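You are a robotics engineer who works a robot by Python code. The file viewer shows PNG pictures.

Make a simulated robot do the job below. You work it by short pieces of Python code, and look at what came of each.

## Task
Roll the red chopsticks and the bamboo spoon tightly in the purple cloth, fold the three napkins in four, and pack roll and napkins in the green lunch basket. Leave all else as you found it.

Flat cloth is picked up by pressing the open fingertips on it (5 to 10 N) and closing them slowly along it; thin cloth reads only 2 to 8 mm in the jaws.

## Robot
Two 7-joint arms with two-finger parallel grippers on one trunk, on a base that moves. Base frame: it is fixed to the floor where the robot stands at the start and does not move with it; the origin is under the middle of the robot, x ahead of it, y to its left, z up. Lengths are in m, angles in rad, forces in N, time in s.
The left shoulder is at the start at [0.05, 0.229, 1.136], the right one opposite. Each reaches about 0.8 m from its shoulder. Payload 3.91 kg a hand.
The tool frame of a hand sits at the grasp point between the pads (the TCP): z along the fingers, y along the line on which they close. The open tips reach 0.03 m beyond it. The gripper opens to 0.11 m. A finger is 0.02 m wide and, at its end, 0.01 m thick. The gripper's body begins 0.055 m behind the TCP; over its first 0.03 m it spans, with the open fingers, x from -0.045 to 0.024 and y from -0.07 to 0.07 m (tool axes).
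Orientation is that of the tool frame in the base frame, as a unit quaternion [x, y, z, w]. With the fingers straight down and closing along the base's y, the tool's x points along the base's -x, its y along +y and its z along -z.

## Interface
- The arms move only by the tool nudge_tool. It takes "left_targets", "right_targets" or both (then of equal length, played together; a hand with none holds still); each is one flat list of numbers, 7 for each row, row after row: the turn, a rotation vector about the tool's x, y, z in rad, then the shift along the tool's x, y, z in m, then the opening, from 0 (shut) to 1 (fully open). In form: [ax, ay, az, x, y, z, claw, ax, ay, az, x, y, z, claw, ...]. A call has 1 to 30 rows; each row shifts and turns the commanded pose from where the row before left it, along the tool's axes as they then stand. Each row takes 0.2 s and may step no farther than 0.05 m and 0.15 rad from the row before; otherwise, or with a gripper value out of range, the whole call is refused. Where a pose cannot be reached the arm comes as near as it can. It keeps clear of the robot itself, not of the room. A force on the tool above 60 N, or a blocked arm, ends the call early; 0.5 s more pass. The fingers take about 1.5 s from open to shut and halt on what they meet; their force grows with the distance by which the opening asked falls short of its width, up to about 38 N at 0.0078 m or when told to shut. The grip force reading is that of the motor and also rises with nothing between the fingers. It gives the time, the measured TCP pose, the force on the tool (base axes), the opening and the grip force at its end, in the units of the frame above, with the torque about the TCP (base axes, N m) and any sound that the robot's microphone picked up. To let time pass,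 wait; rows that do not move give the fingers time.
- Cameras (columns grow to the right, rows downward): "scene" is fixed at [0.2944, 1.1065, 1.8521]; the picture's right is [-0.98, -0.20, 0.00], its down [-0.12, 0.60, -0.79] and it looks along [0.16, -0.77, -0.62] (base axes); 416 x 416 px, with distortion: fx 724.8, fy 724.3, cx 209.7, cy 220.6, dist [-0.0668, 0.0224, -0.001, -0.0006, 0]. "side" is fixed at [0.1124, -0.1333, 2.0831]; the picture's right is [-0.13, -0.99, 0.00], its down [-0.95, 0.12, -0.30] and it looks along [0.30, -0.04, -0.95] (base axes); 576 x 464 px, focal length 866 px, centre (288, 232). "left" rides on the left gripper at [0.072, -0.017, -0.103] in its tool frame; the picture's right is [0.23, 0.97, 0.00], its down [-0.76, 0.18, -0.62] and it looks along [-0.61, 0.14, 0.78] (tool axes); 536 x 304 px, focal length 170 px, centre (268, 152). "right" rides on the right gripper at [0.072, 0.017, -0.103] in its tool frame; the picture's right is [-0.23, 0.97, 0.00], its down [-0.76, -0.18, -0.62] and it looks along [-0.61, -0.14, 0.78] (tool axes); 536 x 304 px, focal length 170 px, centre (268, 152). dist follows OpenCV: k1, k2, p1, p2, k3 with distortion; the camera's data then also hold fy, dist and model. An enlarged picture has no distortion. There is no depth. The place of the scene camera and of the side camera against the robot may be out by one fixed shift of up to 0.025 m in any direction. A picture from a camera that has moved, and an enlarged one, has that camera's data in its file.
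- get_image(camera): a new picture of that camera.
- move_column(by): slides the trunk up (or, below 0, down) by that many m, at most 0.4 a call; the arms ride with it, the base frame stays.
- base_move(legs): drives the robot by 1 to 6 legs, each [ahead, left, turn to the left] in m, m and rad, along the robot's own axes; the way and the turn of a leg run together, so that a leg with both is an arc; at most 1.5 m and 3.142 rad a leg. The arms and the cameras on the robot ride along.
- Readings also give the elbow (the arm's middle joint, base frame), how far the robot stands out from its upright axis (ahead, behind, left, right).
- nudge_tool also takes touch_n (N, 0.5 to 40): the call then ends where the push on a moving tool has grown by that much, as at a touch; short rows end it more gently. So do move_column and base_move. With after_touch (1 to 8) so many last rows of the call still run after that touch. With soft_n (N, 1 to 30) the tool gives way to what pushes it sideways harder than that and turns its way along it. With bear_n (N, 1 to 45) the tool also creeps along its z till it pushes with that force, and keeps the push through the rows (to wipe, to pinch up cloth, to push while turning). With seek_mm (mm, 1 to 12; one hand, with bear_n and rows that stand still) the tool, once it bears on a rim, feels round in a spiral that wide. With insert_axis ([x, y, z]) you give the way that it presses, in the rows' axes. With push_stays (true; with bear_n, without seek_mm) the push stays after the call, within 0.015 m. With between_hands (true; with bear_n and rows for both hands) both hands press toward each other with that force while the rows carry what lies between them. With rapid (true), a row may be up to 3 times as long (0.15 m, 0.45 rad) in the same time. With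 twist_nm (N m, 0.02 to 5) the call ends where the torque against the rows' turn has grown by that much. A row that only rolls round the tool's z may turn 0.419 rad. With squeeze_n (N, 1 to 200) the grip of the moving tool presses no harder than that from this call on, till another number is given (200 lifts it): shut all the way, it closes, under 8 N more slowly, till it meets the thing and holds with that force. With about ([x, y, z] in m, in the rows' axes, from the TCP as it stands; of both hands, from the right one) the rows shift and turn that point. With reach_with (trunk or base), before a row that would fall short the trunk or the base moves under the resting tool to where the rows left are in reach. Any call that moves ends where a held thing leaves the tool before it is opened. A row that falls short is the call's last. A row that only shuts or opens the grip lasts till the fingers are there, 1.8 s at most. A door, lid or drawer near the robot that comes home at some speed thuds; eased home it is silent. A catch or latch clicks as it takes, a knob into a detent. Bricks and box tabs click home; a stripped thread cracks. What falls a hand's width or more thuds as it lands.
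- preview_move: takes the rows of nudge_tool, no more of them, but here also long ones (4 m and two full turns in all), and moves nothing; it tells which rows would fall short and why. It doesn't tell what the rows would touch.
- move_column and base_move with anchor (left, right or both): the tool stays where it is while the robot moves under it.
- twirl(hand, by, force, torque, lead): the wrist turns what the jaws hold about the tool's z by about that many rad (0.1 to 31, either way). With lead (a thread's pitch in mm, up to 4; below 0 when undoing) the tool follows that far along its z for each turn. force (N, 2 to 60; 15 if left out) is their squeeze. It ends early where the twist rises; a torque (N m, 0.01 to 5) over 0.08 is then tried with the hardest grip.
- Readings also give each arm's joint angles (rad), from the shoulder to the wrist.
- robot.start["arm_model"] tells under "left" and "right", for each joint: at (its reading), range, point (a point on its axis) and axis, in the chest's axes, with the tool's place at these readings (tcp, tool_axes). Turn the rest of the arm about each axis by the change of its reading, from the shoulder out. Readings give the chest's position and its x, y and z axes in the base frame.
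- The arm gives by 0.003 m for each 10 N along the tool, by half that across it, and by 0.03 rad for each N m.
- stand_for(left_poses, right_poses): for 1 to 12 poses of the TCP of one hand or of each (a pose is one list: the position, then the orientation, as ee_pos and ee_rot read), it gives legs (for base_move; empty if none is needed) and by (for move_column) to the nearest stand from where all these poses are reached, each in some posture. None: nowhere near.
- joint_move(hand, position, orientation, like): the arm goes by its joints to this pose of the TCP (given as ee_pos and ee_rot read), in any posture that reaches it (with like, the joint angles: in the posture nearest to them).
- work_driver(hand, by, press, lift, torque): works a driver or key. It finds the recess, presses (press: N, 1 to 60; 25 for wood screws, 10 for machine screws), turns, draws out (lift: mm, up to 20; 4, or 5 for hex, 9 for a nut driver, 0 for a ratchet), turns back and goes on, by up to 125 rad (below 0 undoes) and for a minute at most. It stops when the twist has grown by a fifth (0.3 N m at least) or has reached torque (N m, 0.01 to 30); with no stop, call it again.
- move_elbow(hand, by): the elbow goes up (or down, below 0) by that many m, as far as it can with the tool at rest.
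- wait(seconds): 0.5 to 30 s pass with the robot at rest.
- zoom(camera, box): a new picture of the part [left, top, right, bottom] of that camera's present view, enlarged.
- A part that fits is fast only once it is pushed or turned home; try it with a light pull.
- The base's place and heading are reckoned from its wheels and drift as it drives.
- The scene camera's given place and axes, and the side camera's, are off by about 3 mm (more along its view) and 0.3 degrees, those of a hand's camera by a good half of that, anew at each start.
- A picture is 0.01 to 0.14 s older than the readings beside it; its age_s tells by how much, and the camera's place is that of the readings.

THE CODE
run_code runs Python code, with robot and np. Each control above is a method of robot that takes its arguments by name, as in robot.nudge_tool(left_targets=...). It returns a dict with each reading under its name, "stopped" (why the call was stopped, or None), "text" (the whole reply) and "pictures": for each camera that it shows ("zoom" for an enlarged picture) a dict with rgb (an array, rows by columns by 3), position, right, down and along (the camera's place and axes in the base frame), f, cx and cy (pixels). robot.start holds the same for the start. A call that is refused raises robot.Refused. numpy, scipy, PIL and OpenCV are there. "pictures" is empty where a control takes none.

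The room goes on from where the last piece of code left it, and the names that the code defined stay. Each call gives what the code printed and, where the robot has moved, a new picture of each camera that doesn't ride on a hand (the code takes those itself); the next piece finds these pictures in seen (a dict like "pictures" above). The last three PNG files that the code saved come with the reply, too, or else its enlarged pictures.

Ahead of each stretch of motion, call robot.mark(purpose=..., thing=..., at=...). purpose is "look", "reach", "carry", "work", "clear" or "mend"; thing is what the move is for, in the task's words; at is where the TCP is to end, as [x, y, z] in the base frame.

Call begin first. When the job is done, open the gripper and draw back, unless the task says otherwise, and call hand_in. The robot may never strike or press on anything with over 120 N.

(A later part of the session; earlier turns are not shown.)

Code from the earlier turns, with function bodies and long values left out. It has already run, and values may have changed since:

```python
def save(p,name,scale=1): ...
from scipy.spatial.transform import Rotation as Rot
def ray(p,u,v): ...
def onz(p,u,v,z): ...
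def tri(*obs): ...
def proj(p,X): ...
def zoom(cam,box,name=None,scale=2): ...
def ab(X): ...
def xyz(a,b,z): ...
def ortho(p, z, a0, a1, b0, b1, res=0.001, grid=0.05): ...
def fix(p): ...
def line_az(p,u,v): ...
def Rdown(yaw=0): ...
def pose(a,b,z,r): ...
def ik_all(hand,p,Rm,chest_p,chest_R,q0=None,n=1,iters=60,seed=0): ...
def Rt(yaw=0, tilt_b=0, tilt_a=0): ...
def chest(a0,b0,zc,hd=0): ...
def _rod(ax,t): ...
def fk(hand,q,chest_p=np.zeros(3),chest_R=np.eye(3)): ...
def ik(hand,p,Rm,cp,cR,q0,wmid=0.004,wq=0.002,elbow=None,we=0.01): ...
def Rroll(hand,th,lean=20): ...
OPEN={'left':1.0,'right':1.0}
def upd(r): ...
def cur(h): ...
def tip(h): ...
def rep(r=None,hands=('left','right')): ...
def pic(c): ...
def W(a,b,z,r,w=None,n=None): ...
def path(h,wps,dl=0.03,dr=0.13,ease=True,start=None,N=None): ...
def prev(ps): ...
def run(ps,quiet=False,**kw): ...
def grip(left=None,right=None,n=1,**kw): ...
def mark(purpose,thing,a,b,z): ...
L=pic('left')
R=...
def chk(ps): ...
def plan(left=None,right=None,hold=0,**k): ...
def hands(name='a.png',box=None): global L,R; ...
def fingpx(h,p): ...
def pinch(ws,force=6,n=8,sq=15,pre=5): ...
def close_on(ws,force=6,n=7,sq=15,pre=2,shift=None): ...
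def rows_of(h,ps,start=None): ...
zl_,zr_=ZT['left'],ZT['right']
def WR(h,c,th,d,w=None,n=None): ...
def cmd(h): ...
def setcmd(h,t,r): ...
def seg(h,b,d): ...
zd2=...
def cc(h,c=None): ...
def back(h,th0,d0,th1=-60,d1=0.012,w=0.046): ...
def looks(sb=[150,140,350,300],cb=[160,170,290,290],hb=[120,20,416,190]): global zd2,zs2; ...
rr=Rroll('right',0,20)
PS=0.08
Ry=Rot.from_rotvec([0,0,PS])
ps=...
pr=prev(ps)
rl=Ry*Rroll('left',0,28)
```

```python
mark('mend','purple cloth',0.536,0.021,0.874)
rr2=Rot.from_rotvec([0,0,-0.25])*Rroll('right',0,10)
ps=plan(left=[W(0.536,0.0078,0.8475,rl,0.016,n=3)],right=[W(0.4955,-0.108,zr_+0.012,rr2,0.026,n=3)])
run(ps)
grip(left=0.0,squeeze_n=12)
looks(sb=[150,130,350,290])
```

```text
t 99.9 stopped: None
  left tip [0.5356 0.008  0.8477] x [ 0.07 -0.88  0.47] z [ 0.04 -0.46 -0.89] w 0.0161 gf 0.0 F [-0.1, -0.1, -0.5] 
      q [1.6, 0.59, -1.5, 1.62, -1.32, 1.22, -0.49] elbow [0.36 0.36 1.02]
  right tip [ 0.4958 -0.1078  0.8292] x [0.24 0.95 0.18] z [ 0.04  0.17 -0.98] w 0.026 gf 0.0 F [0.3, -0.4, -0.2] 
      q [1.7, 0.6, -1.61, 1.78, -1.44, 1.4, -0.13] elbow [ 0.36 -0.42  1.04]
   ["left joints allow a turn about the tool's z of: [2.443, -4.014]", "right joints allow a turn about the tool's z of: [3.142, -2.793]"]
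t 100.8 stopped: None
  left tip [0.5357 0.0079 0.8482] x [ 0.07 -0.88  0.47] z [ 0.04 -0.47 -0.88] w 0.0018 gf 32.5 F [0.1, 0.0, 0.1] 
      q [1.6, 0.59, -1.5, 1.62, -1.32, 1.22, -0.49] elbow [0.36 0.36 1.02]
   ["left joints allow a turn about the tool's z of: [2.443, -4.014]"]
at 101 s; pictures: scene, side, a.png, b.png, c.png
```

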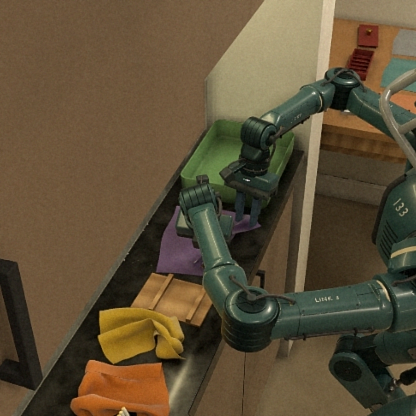

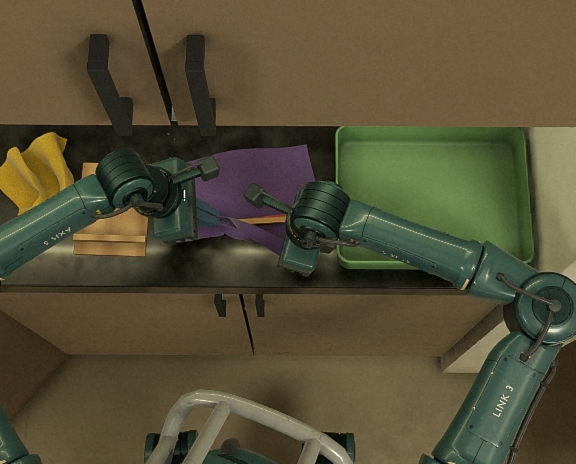

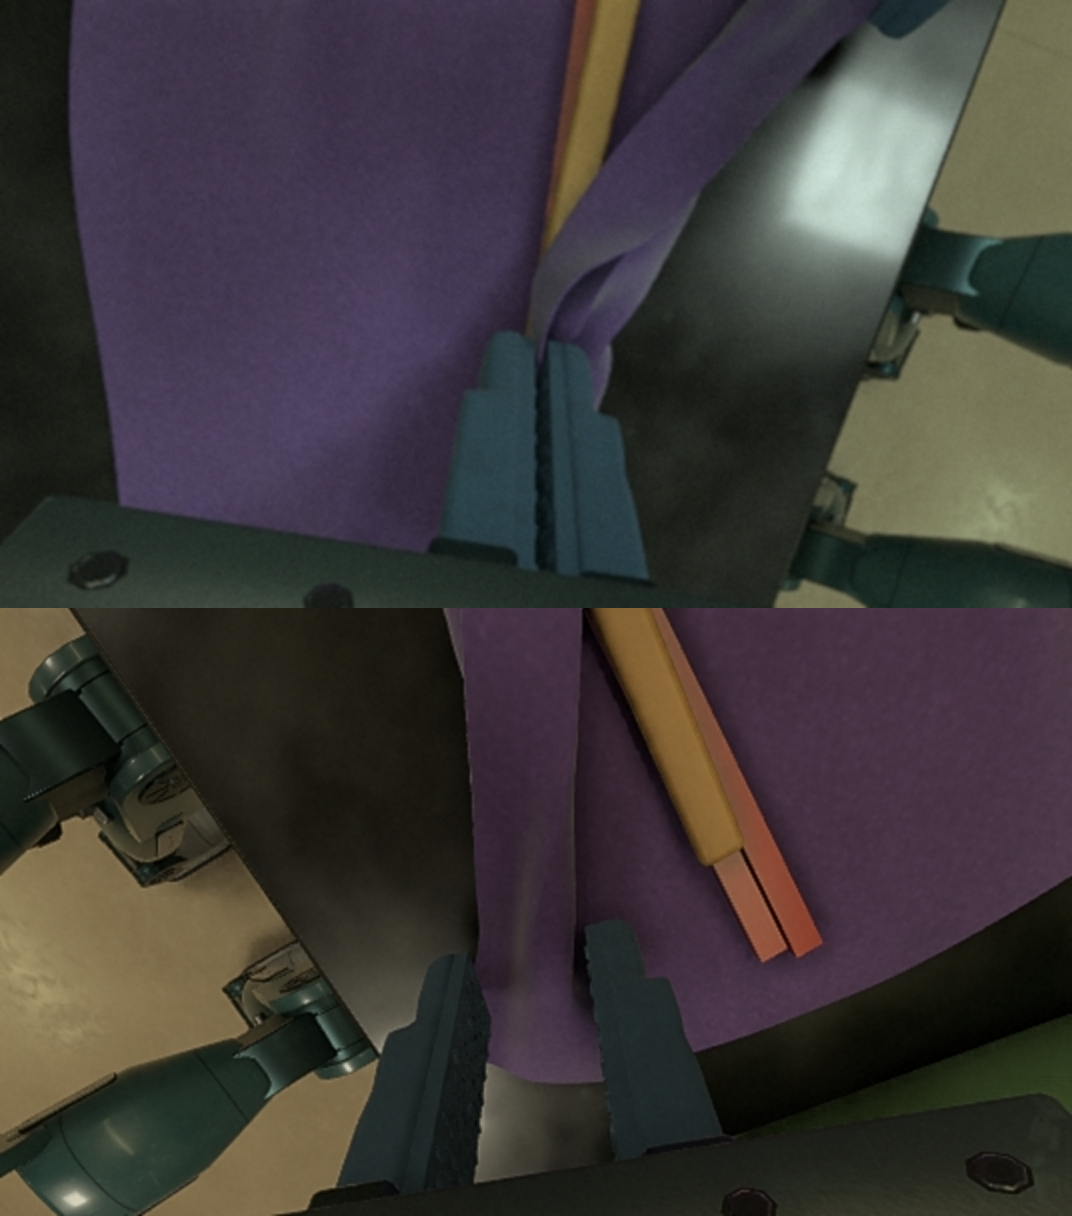

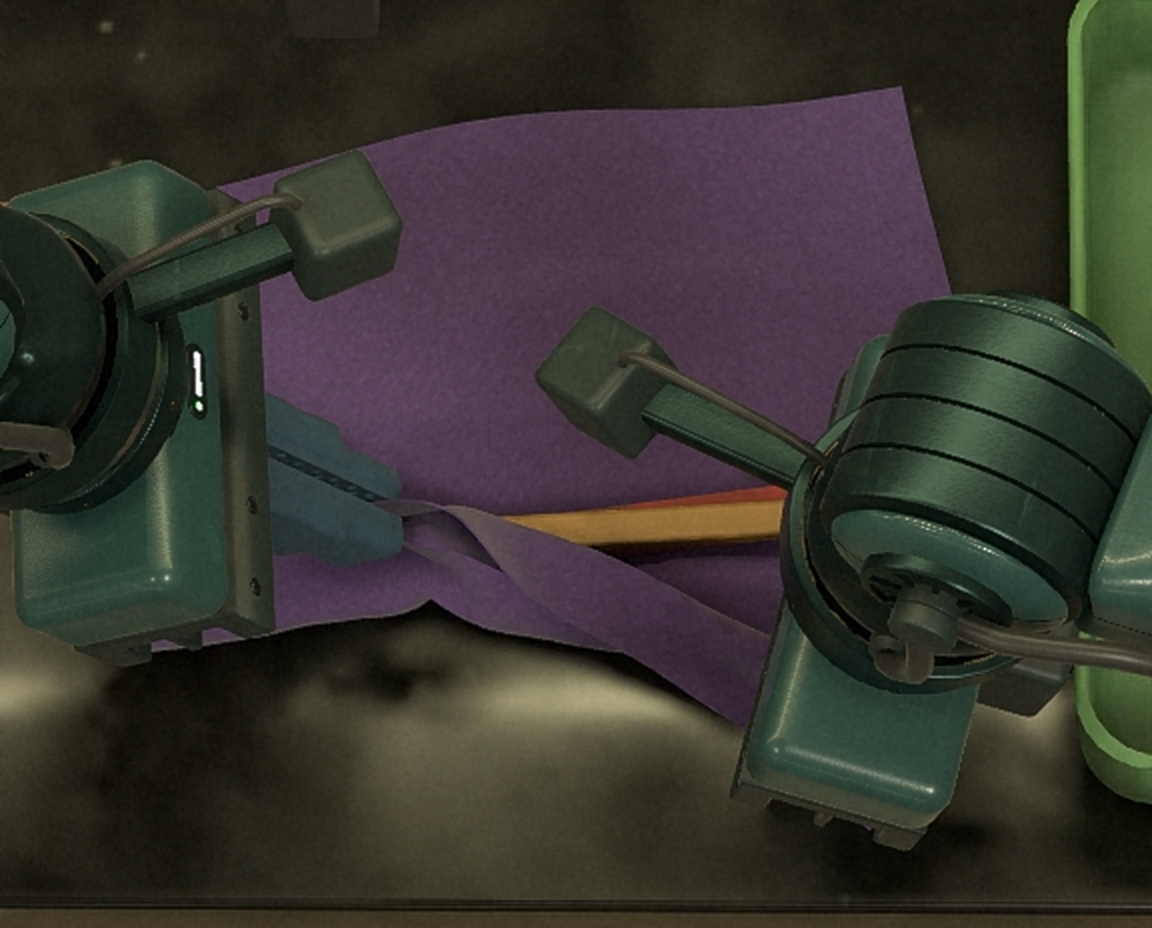

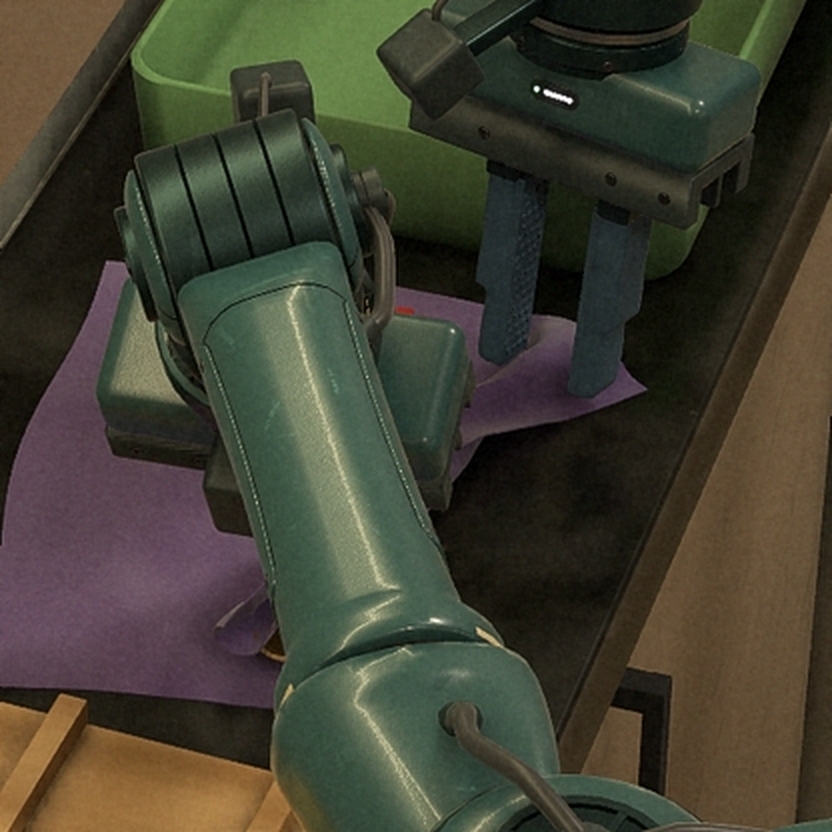

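```python
mark('mend','purple cloth',0.498,-0.113,zr_+0.031)
run(plan(right=[W(0.4985,-0.108,zr_+0.003,rr2,0.026,n=2)],ease=False),quiet=True)
r=close_on({'right':0.026},force=5,n=4,pre=3,sq=15)
looks(sb=[150,130,350,290])
```

```text
t 106.3 stopped: None
  right tip [ 0.4979 -0.1069  0.8198] x [0.24 0.95 0.18] z [ 0.05  0.18 -0.98] w 0.0022 gf 20.5 F [-0.6, -0.2, 5.5] 
      q [1.68, 0.6, -1.62, 1.78, -1.45, 1.38, -0.14] elbow [ 0.36 -0.42  1.04]
   ["right joints allow a turn about the tool's z of: [3.142, -2.793]"]
at 106 s; pictures: scene, side, a.png, b.png, c.png
```

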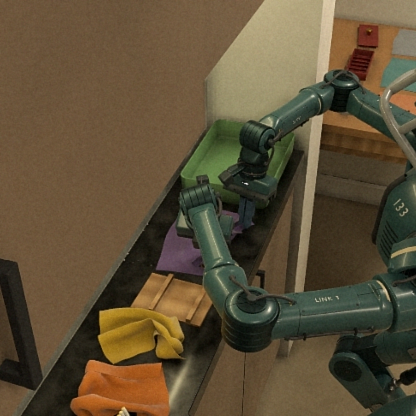

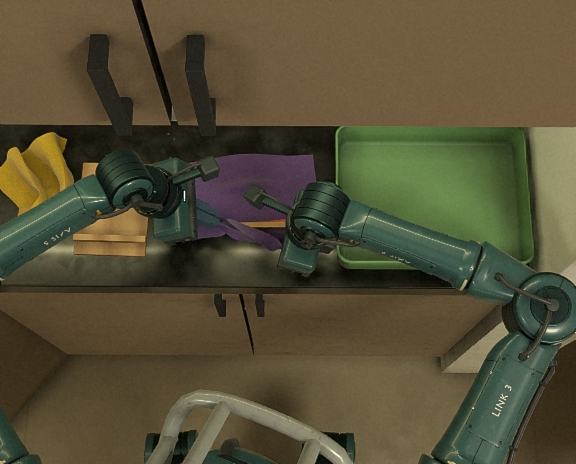

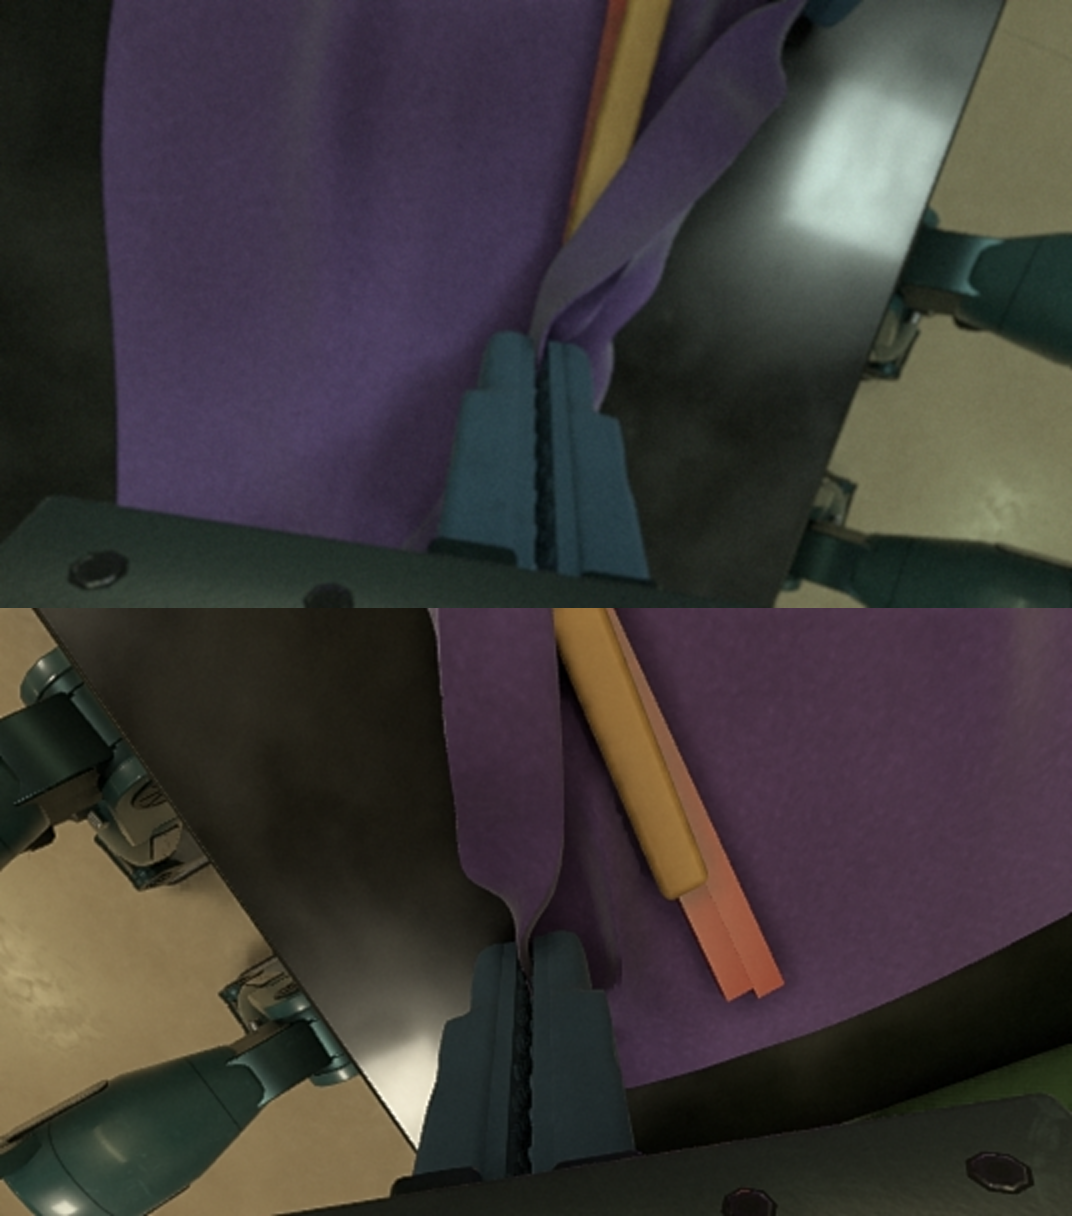

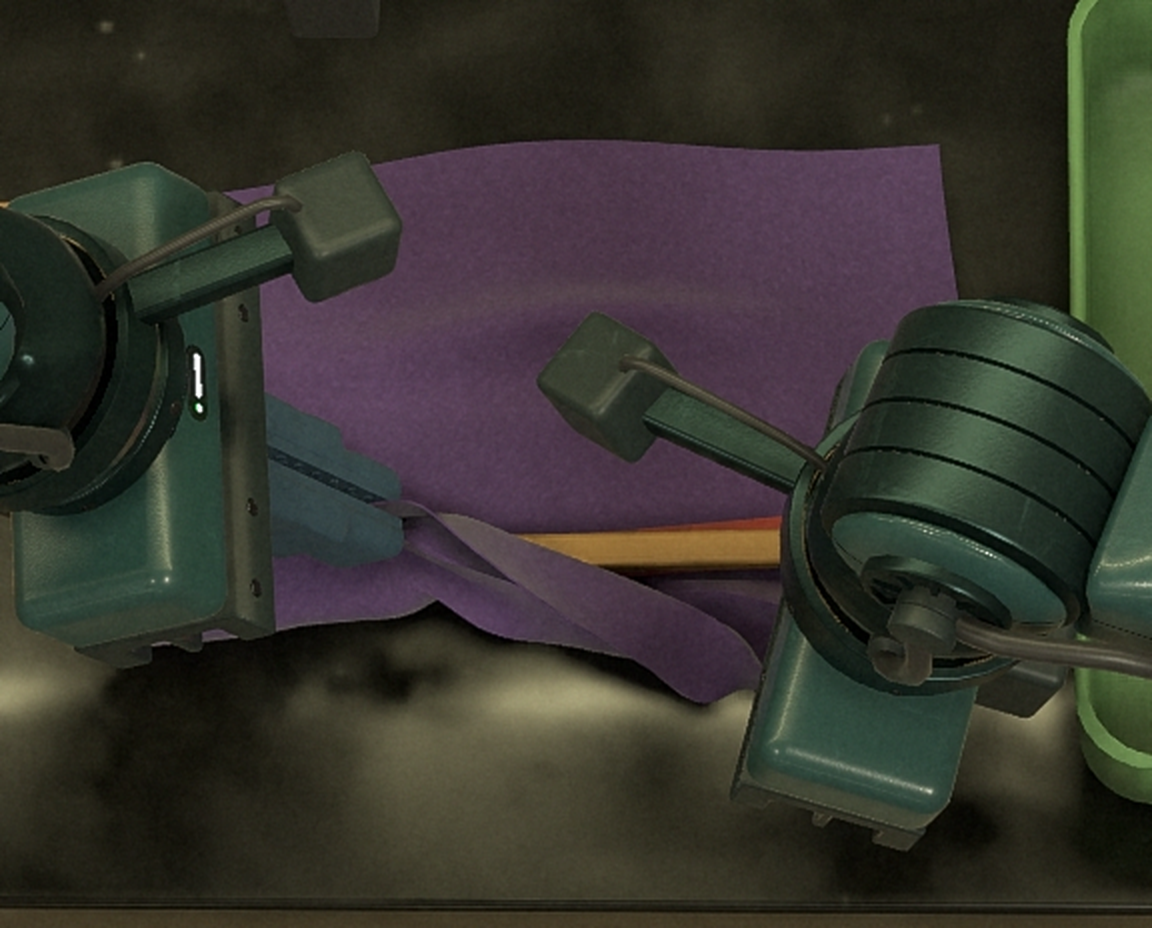

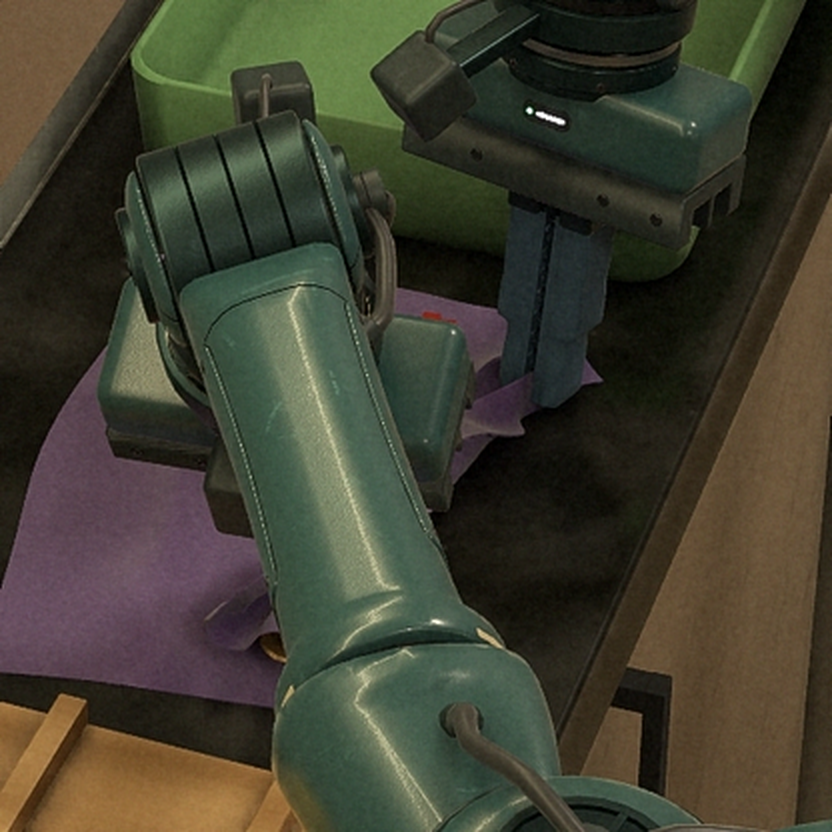

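```python
print('chop',[ab(onz(R,u/2,(v-608)/2,zr_+0.006)).round(4) for u,v in [(755,993)]],'spoon',[ab(onz(R,u/2,(v-608)/2,zr_+0.012)).round(4) for u,v in [(685,888),(585,640)]])
print('side',[ab(onz(zd2,u/2,v/2,0.838)).round(4) for u,v in [(560,551),(770,548)]],'L',[ab(onz(L,u/2,v/2,zl_+0.012)).round(4) for u,v in [(648,5),(605,170)]])
Ry=Rot.from_rotvec([0,0,0.02])
ps=plan(right=[W(0.501,-0.107,zr_+0.016,Rot.from_rotvec([0,0,-0.2])*Rroll('right',3,10),n=2),W(0.521,-0.107,zr_+0.033,Rot.from_rotvec([0,0,-0.1])*Rroll('right',14,11),n=2.5),W(0.543,-0.107,zr_+0.029,Ry*Rroll('right',24,12),n=2),W(0.558,-0.107,zr_+0.016,Ry*Rroll('right',30,12),n=2)],
        left=[W(0.536,0.008,zl_+0.026,Rot.from_rotvec([0,0,0.07])*Rroll('left',3,28),n=2),W(0.539,0.008,zl_+0.030,Rot.from_rotvec([0,0,0.05])*Rroll('left',14,28),n=2.5),W(0.546,0.008,zl_+0.027,Ry*Rroll('left',24,27),n=2),W(0.554,0.008,zl_+0.018,Ry*Rroll('left',30,26),n=2)])
pr=prev(ps)
if 'every row is in reach' in pr['text']:
    mark('work','purple cloth',0.57,-0.113,zr_+0.041)
    run(ps)
    looks(sb=[150,130,350,290])
```

```text
chop [array([ 0.5438, -0.1322,  0.8235])] spoon [array([ 0.537 , -0.1   ,  0.8295]), array([ 0.5363, -0.0507,  0.8295])]
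side [array([ 0.5292, -0.0415,  0.838 ]), array([ 0.53  , -0.0969,  0.838 ])] L [array([ 0.533 , -0.0833,  0.8382]), array([ 0.5318, -0.0448,  0.8382])]
preview [11, 11] every row is in reach
t 108.9 stopped: None
  left tip [0.5538 0.0083 0.8435] x [ 0.24 -0.9   0.38] z [-0.44 -0.44 -0.78] w 0.002 gf 12.0 F [0.2, 1.1, 0.8] 
      q [1.54, 0.25, -1.47, 0.86, -0.98, 1.72, -0.76] elbow [0.39 0.26 1.  ]
  right tip [ 0.5579 -0.1084  0.8323] x [0.09 0.98 0.17] z [-0.5   0.19 -0.85] w 0.0022 gf 19.9 F [0.5, 0.1, 0.1] 
      q [1.59, 0.16, -1.57, 0.69, -1.1, 1.92, -0.9] elbow [ 0.4  -0.29  1.01]
   ["left joints allow a turn about the tool's z of: [2.269, -4.014]", "right joints allow a turn about the tool's z of: [4.014, -2.094]"]
at 109 s; pictures: scene, side, a.png, b.png, c.png
```

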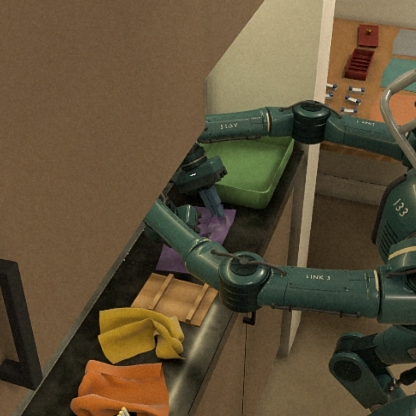

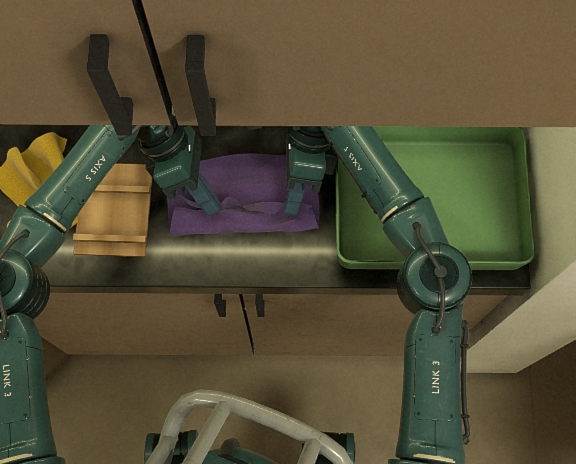

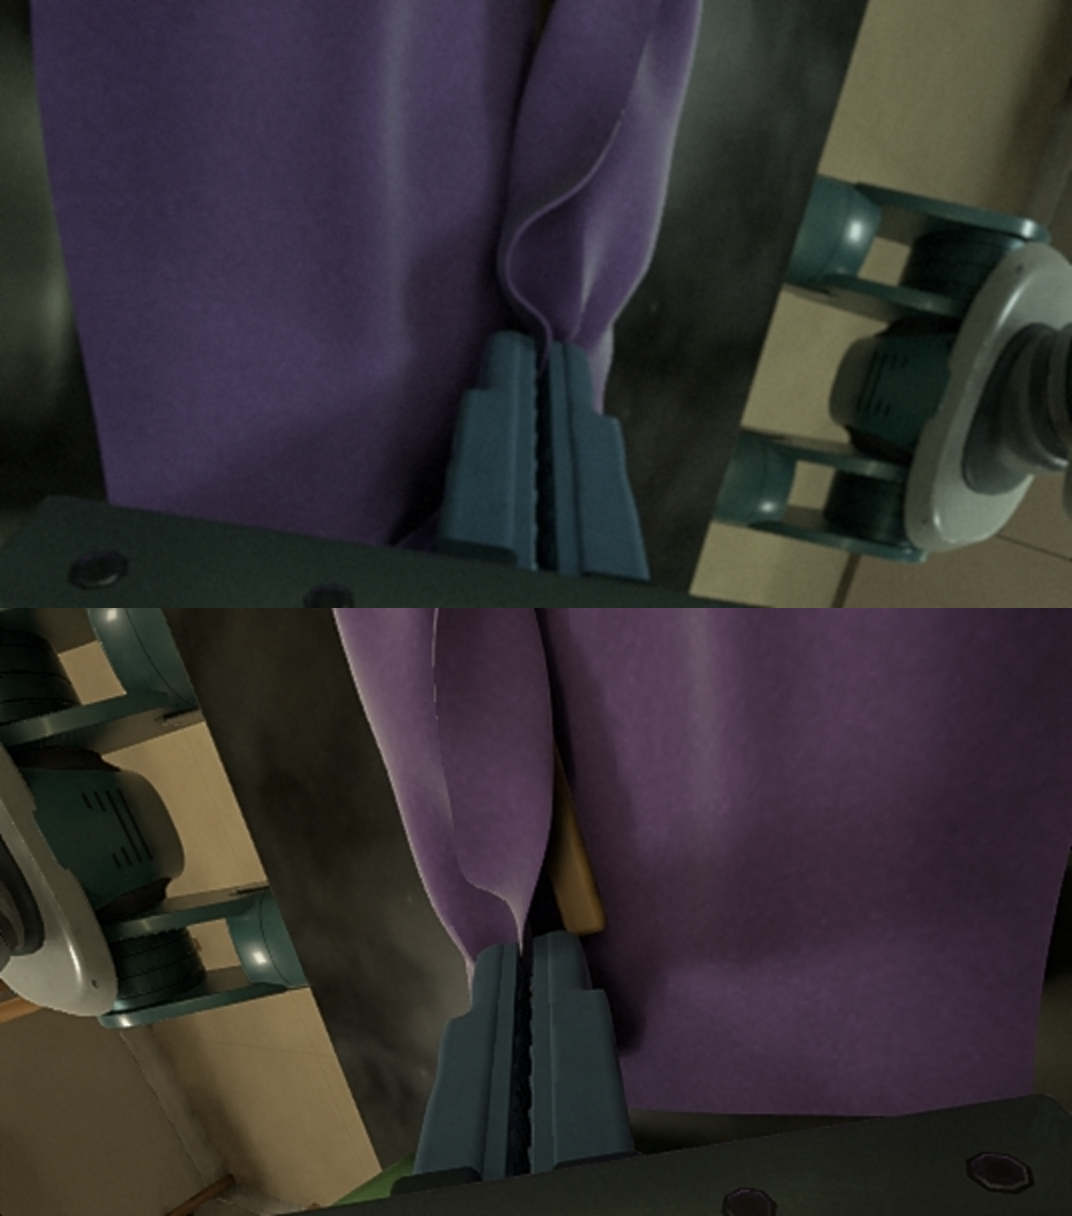

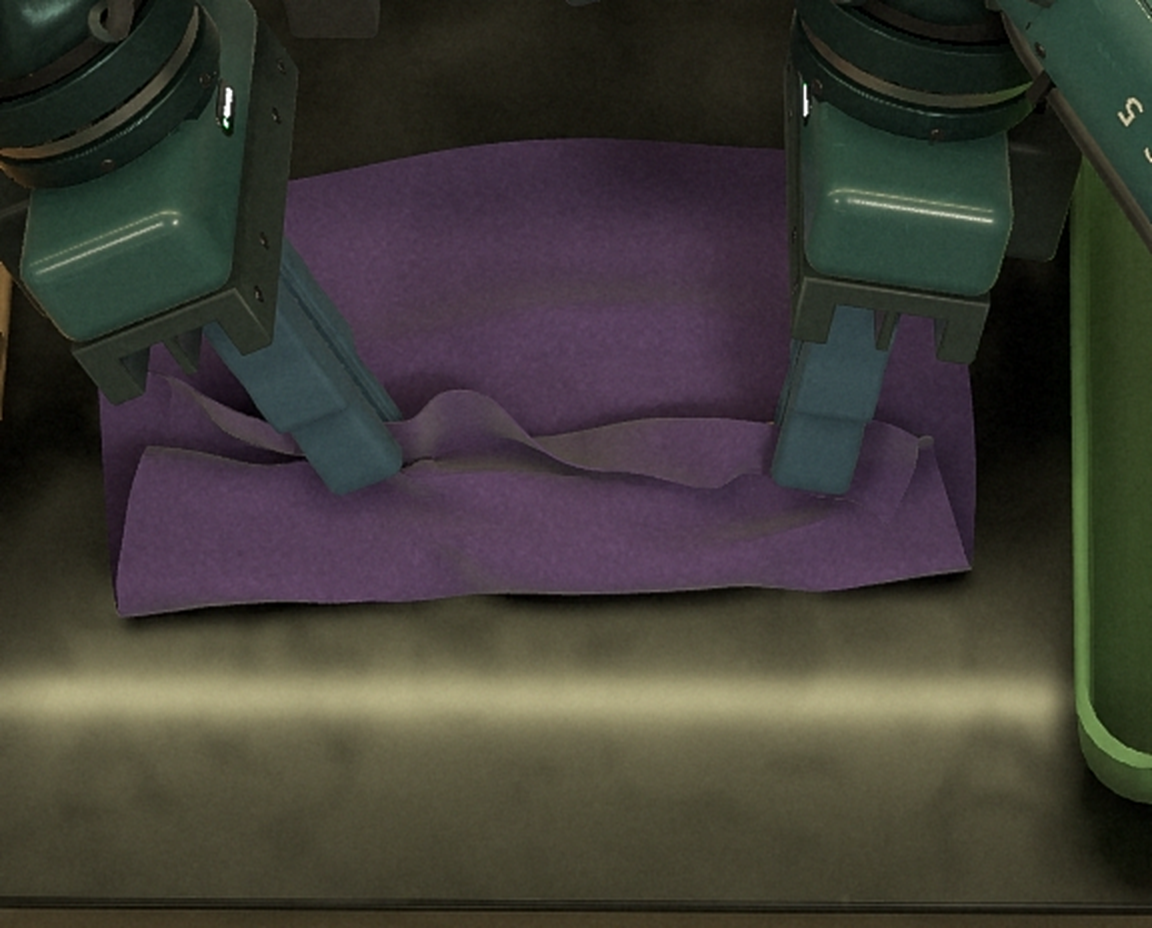

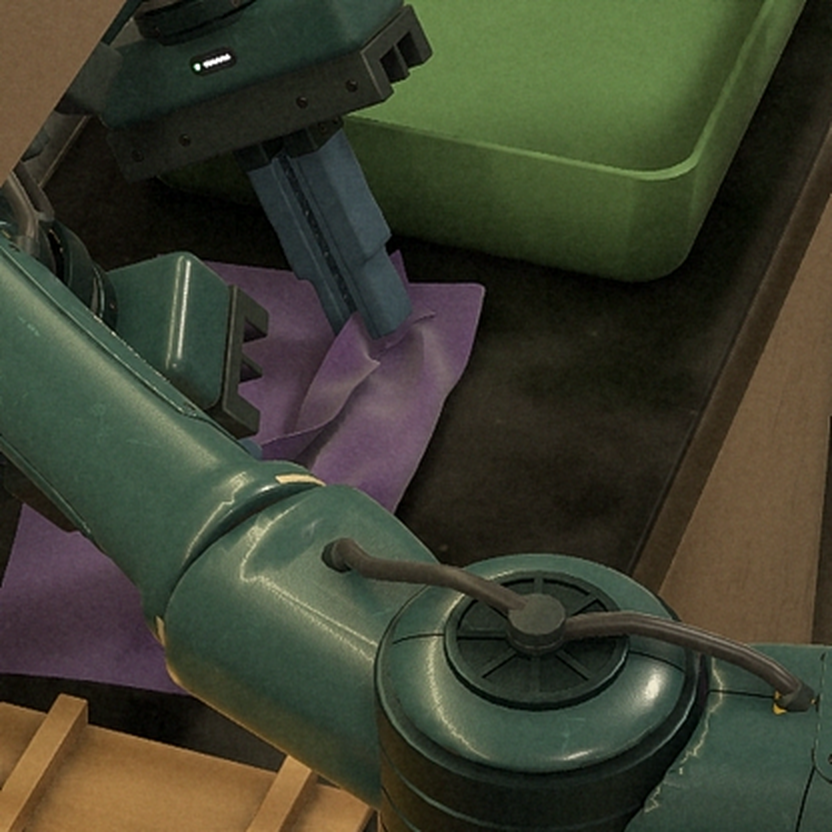

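```python
for h in (0.004,0.008,0.012):print(h,[ab(onz(R,u/2,(v-608)/2,zr_+h)).round(4) for u,v in [(587,928),(604,920),(556,745)]])
print('L',ab(onz(L,548/2,10/2,zl_+0.006)).round(4))
print('fold',[ab(onz(zd2,u/2,v/2,0.830)).round(4)[:2] for u,v in [(120,615),(400,602),(650,590),(820,591),(970,570)]])
print('apex',[ab(onz(zd2,u/2,v/2,0.842)).round(4)[:2] for u,v in [(145,447),(400,421),(700,418),(930,438)]])
z4=zoom('left',[200,0,380,140],'a.png');z5=zoom('right',[200,0,360,150],'b.png')
```

```text
0.004 [array([ 0.5675, -0.099 ,  0.8215]), array([ 0.5725, -0.0973,  0.8215]), array([ 0.5679, -0.059 ,  0.8215])]
0.008 [array([ 0.5699, -0.0978,  0.8255]), array([ 0.5747, -0.0962,  0.8255]), array([ 0.5703, -0.0591,  0.8255])]
0.012 [array([ 0.5723, -0.0967,  0.8295]), array([ 0.5769, -0.0951,  0.8295]), array([ 0.5727, -0.0592,  0.8295])]
L [ 0.5641 -0.0711  0.8322]
fold [array([0.5139, 0.075 ]), array([0.5175, 0.001 ]), array([ 0.5209, -0.0651]), array([ 0.5206, -0.1101]), array([ 0.5264, -0.1499])]
apex [array([0.5568, 0.0685]), array([0.5641, 0.0012]), array([ 0.5649, -0.0783]), array([ 0.5593, -0.1393])]
at 109 s; pictures: a.png, b.png
```

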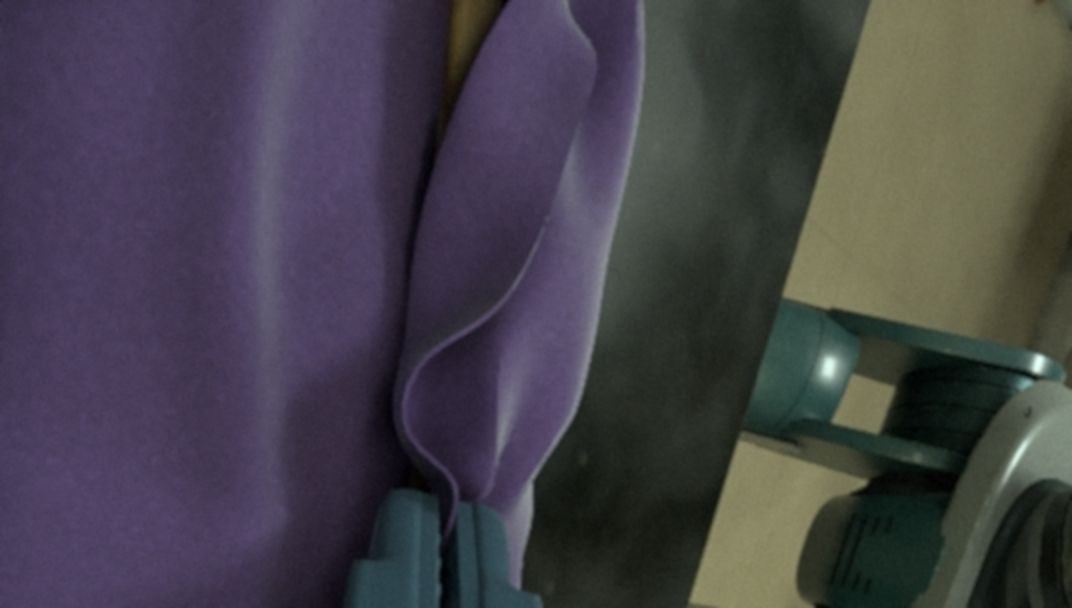

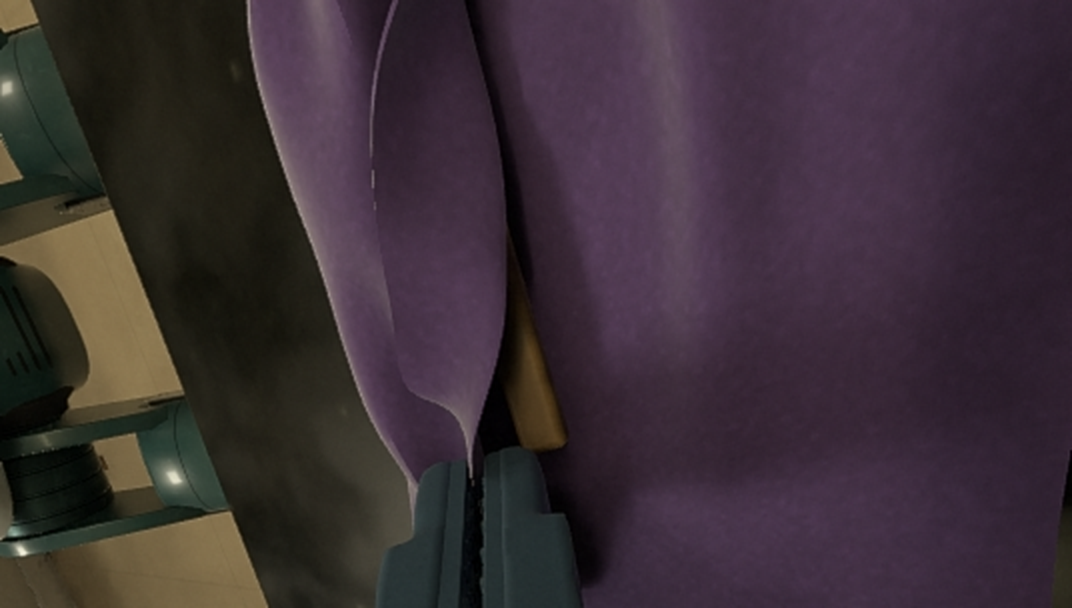

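```python
t=tip('right');rr=Rroll('right',0,20)
ps=plan(right=[W(t[0]+0.003,t[1],t[2]+0.002,Ry*Rroll('right',28,12),0.016,n=3),W(t[0]+0.012,t[1],t[2]+0.016,Ry*Rroll('right',21,13),0.02,n=2),W(0.562,-0.098,zr_+0.047,Rroll('right',8,17),0.05,n=3),W(0.550,-0.081,zr_+0.036,rr,0.072,n=3)],ease=False)
pr=prev(ps)
if 'every row is in reach' in pr['text']:
    mark('reach','purple cloth',0.55,-0.091,zr_+0.064)
    run(ps)
    looks(sb=[150,130,350,290])
```

```text
preview [11] every row is in reach
t 111.6 stopped: None
  right tip [ 0.5508 -0.0808  0.8531] x [0.   0.94 0.34] z [ 0.    0.34 -0.94] w 0.0717 gf 0.0 F [0.2, 0.4, 0.0] 
      q [1.64, 0.52, -1.51, 1.49, -1.32, 1.38, -0.59] elbow [ 0.37 -0.39  1.03]
   ["right joints allow a turn about the tool's z of: [4.014, -2.443]"]
at 112 s; pictures: scene, side, a.png, b.png, c.png
```

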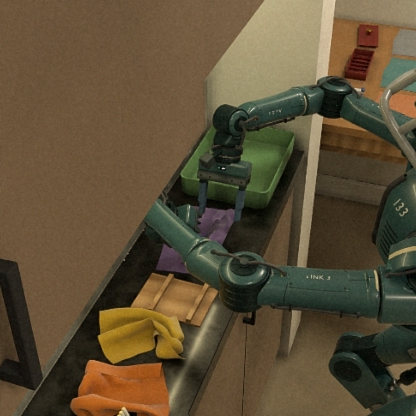

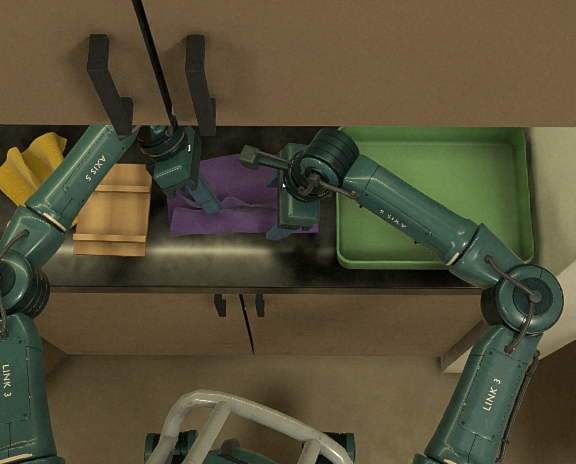

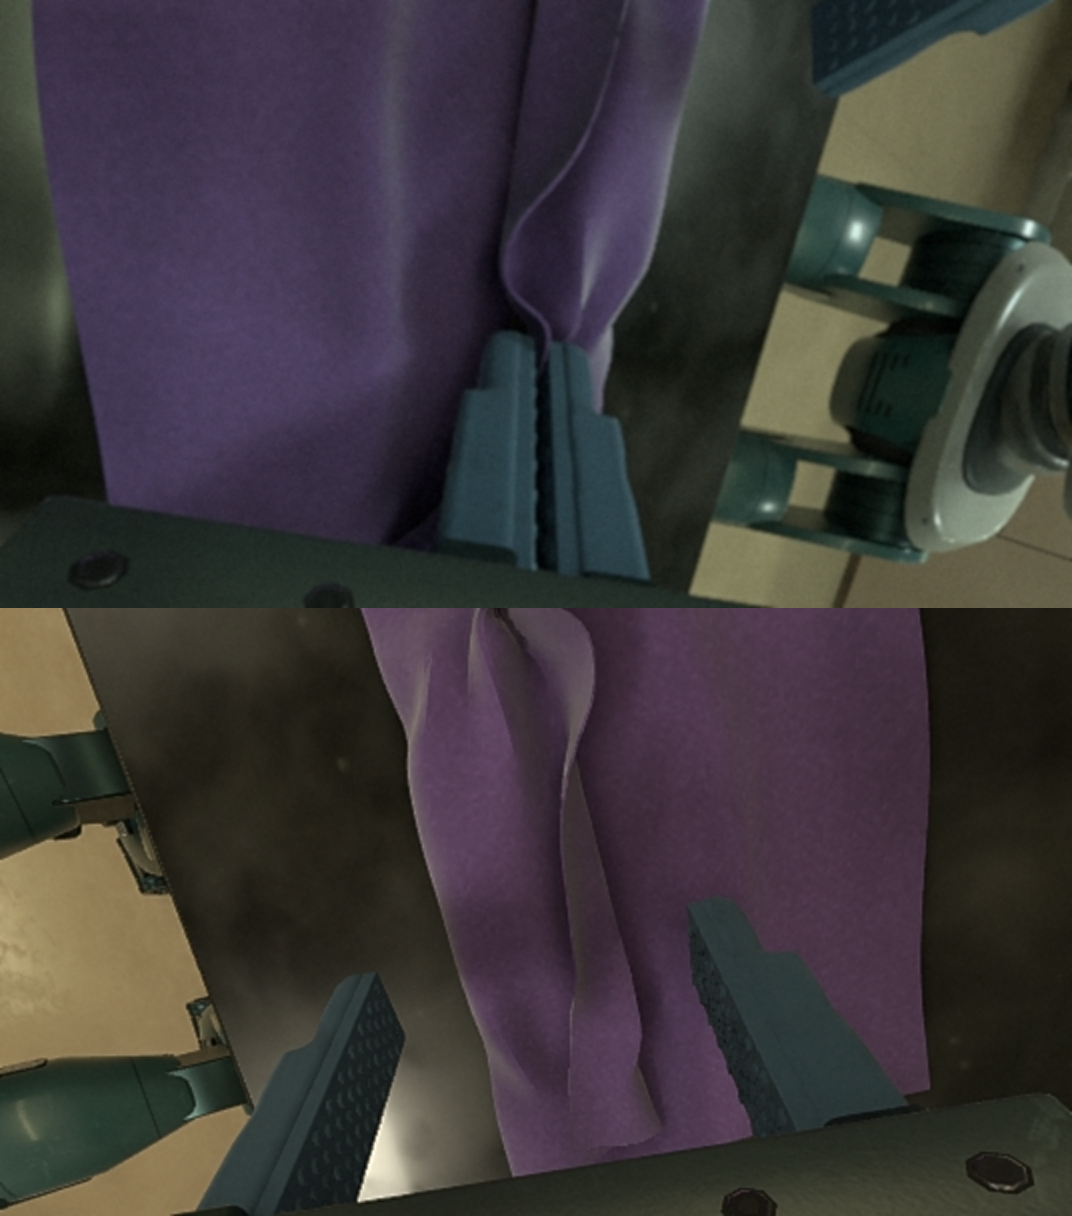

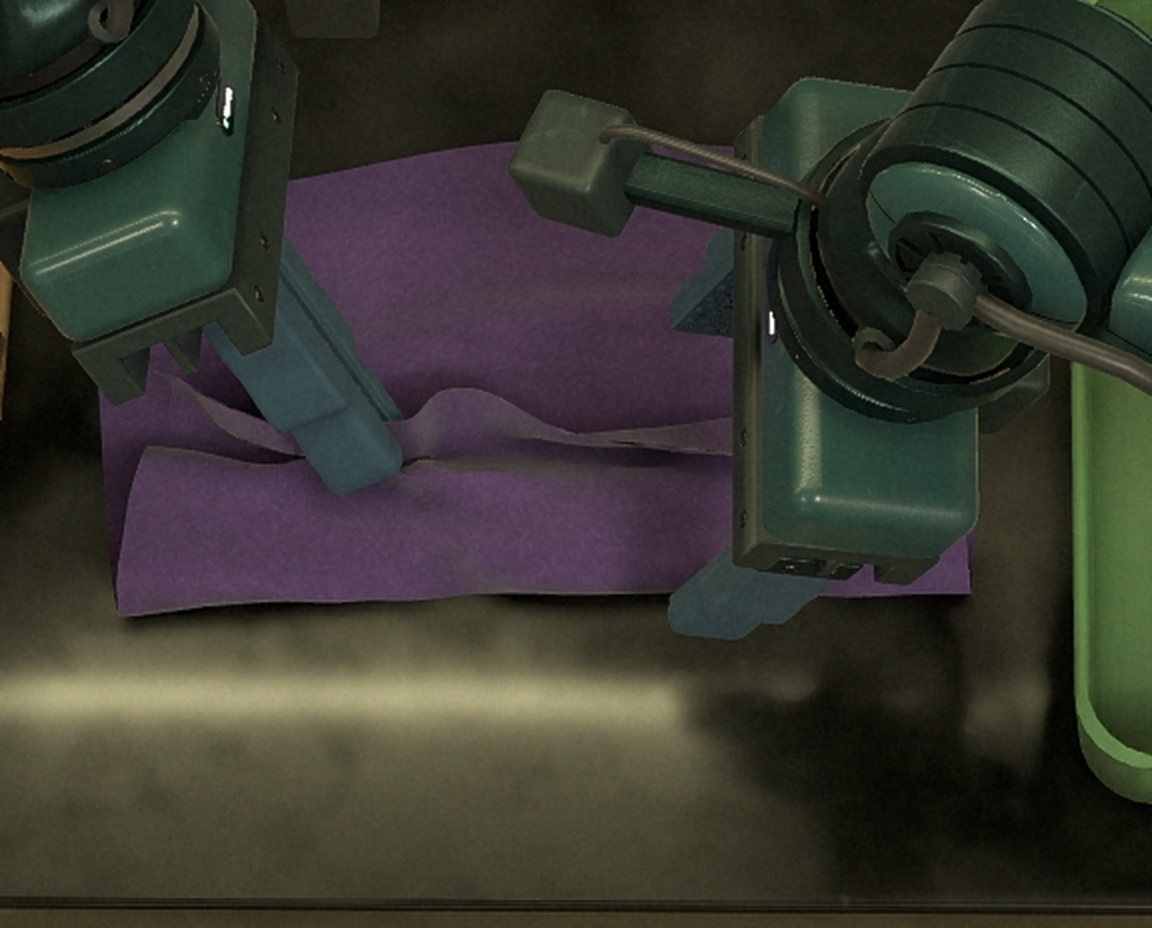

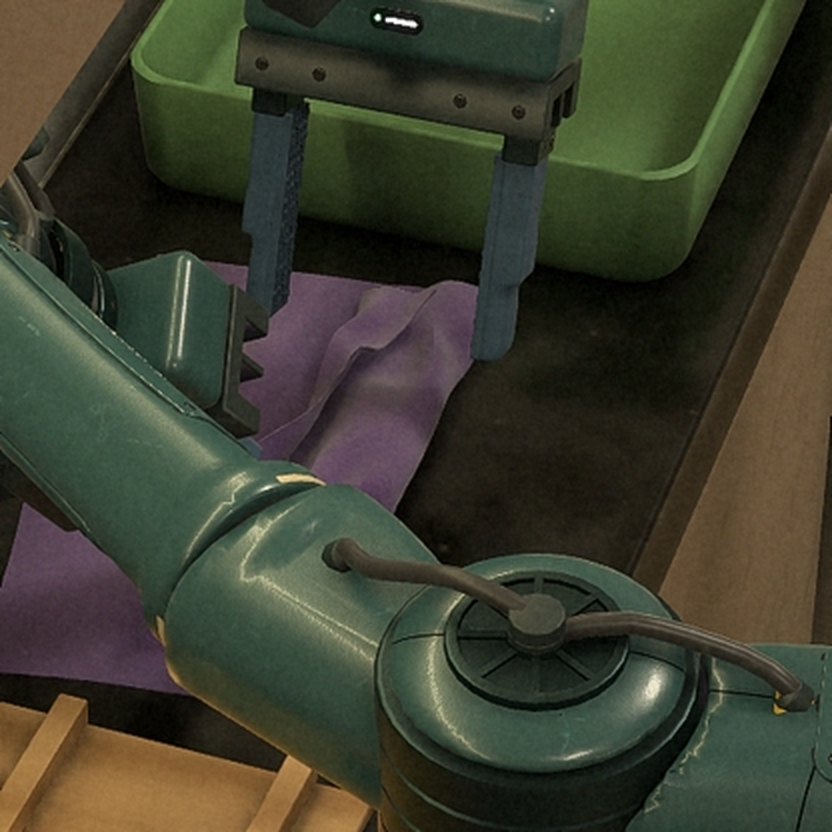

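```python
mark('work','purple cloth',0.546,-0.09,zr_+0.032)
run(plan(right=[W(0.5495,-0.080,zr_+0.016,rr,0.070),W(0.5495,-0.080,0.8224,rr,0.068,n=2),W(0.546,-0.080,0.8222,rr,0.031,n=7)],dl=0.012,hold=1))
hands(box=[120,20,416,190])
r=upd(robot.nudge_tool(right_targets=[0,0,0,0,0,0,0.031/0.11]*2+[0,0,0,0,0,0,0.02/0.11]+[0,0,0,0,0,0,0.0]*2,bear_n=2.5,squeeze_n=18));OPEN['right']=0;rep(r)
Lp,Rp=L,R
looks(sb=[150,130,350,290])
```

```text
t 115.8 stopped: None
  right tip [ 0.5456 -0.0796  0.8227] x [-0.    0.94  0.34] z [-0.    0.34 -0.94] w 0.0308 gf 0.0 F [0.1, 0.0, 0.3] 
      q [1.61, 0.53, -1.56, 1.53, -1.34, 1.32, -0.59] elbow [ 0.37 -0.4   1.02]
   ["right joints allow a turn about the tool's z of: [3.665, -2.443]"]
t 117.6 stopped: None
  left tip [0.5536 0.0083 0.844 ] x [ 0.24 -0.9   0.38] z [-0.44 -0.44 -0.78] w 0.002 gf 12.4 F [0.3, 1.5, 1.0] 
      q [1.55, 0.26, -1.47, 0.86, -0.97, 1.73, -0.75] elbow [0.39 0.26 1.  ]
  right tip [ 0.5451 -0.0784  0.8206] x [-0.    0.94  0.35] z [ 0.    0.35 -0.94] w 0.0207 gf 17.2 F [0.0, 0.0, 4.0] 
      q [1.61, 0.53, -1.56, 1.53, -1.35, 1.31, -0.59] elbow [ 0.37 -0.4   1.01]
   ["right joints allow a turn about the tool's z of: [3.665, -2.443]"]
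at 118 s; pictures: scene, side, a.png, b.png, c.png
```

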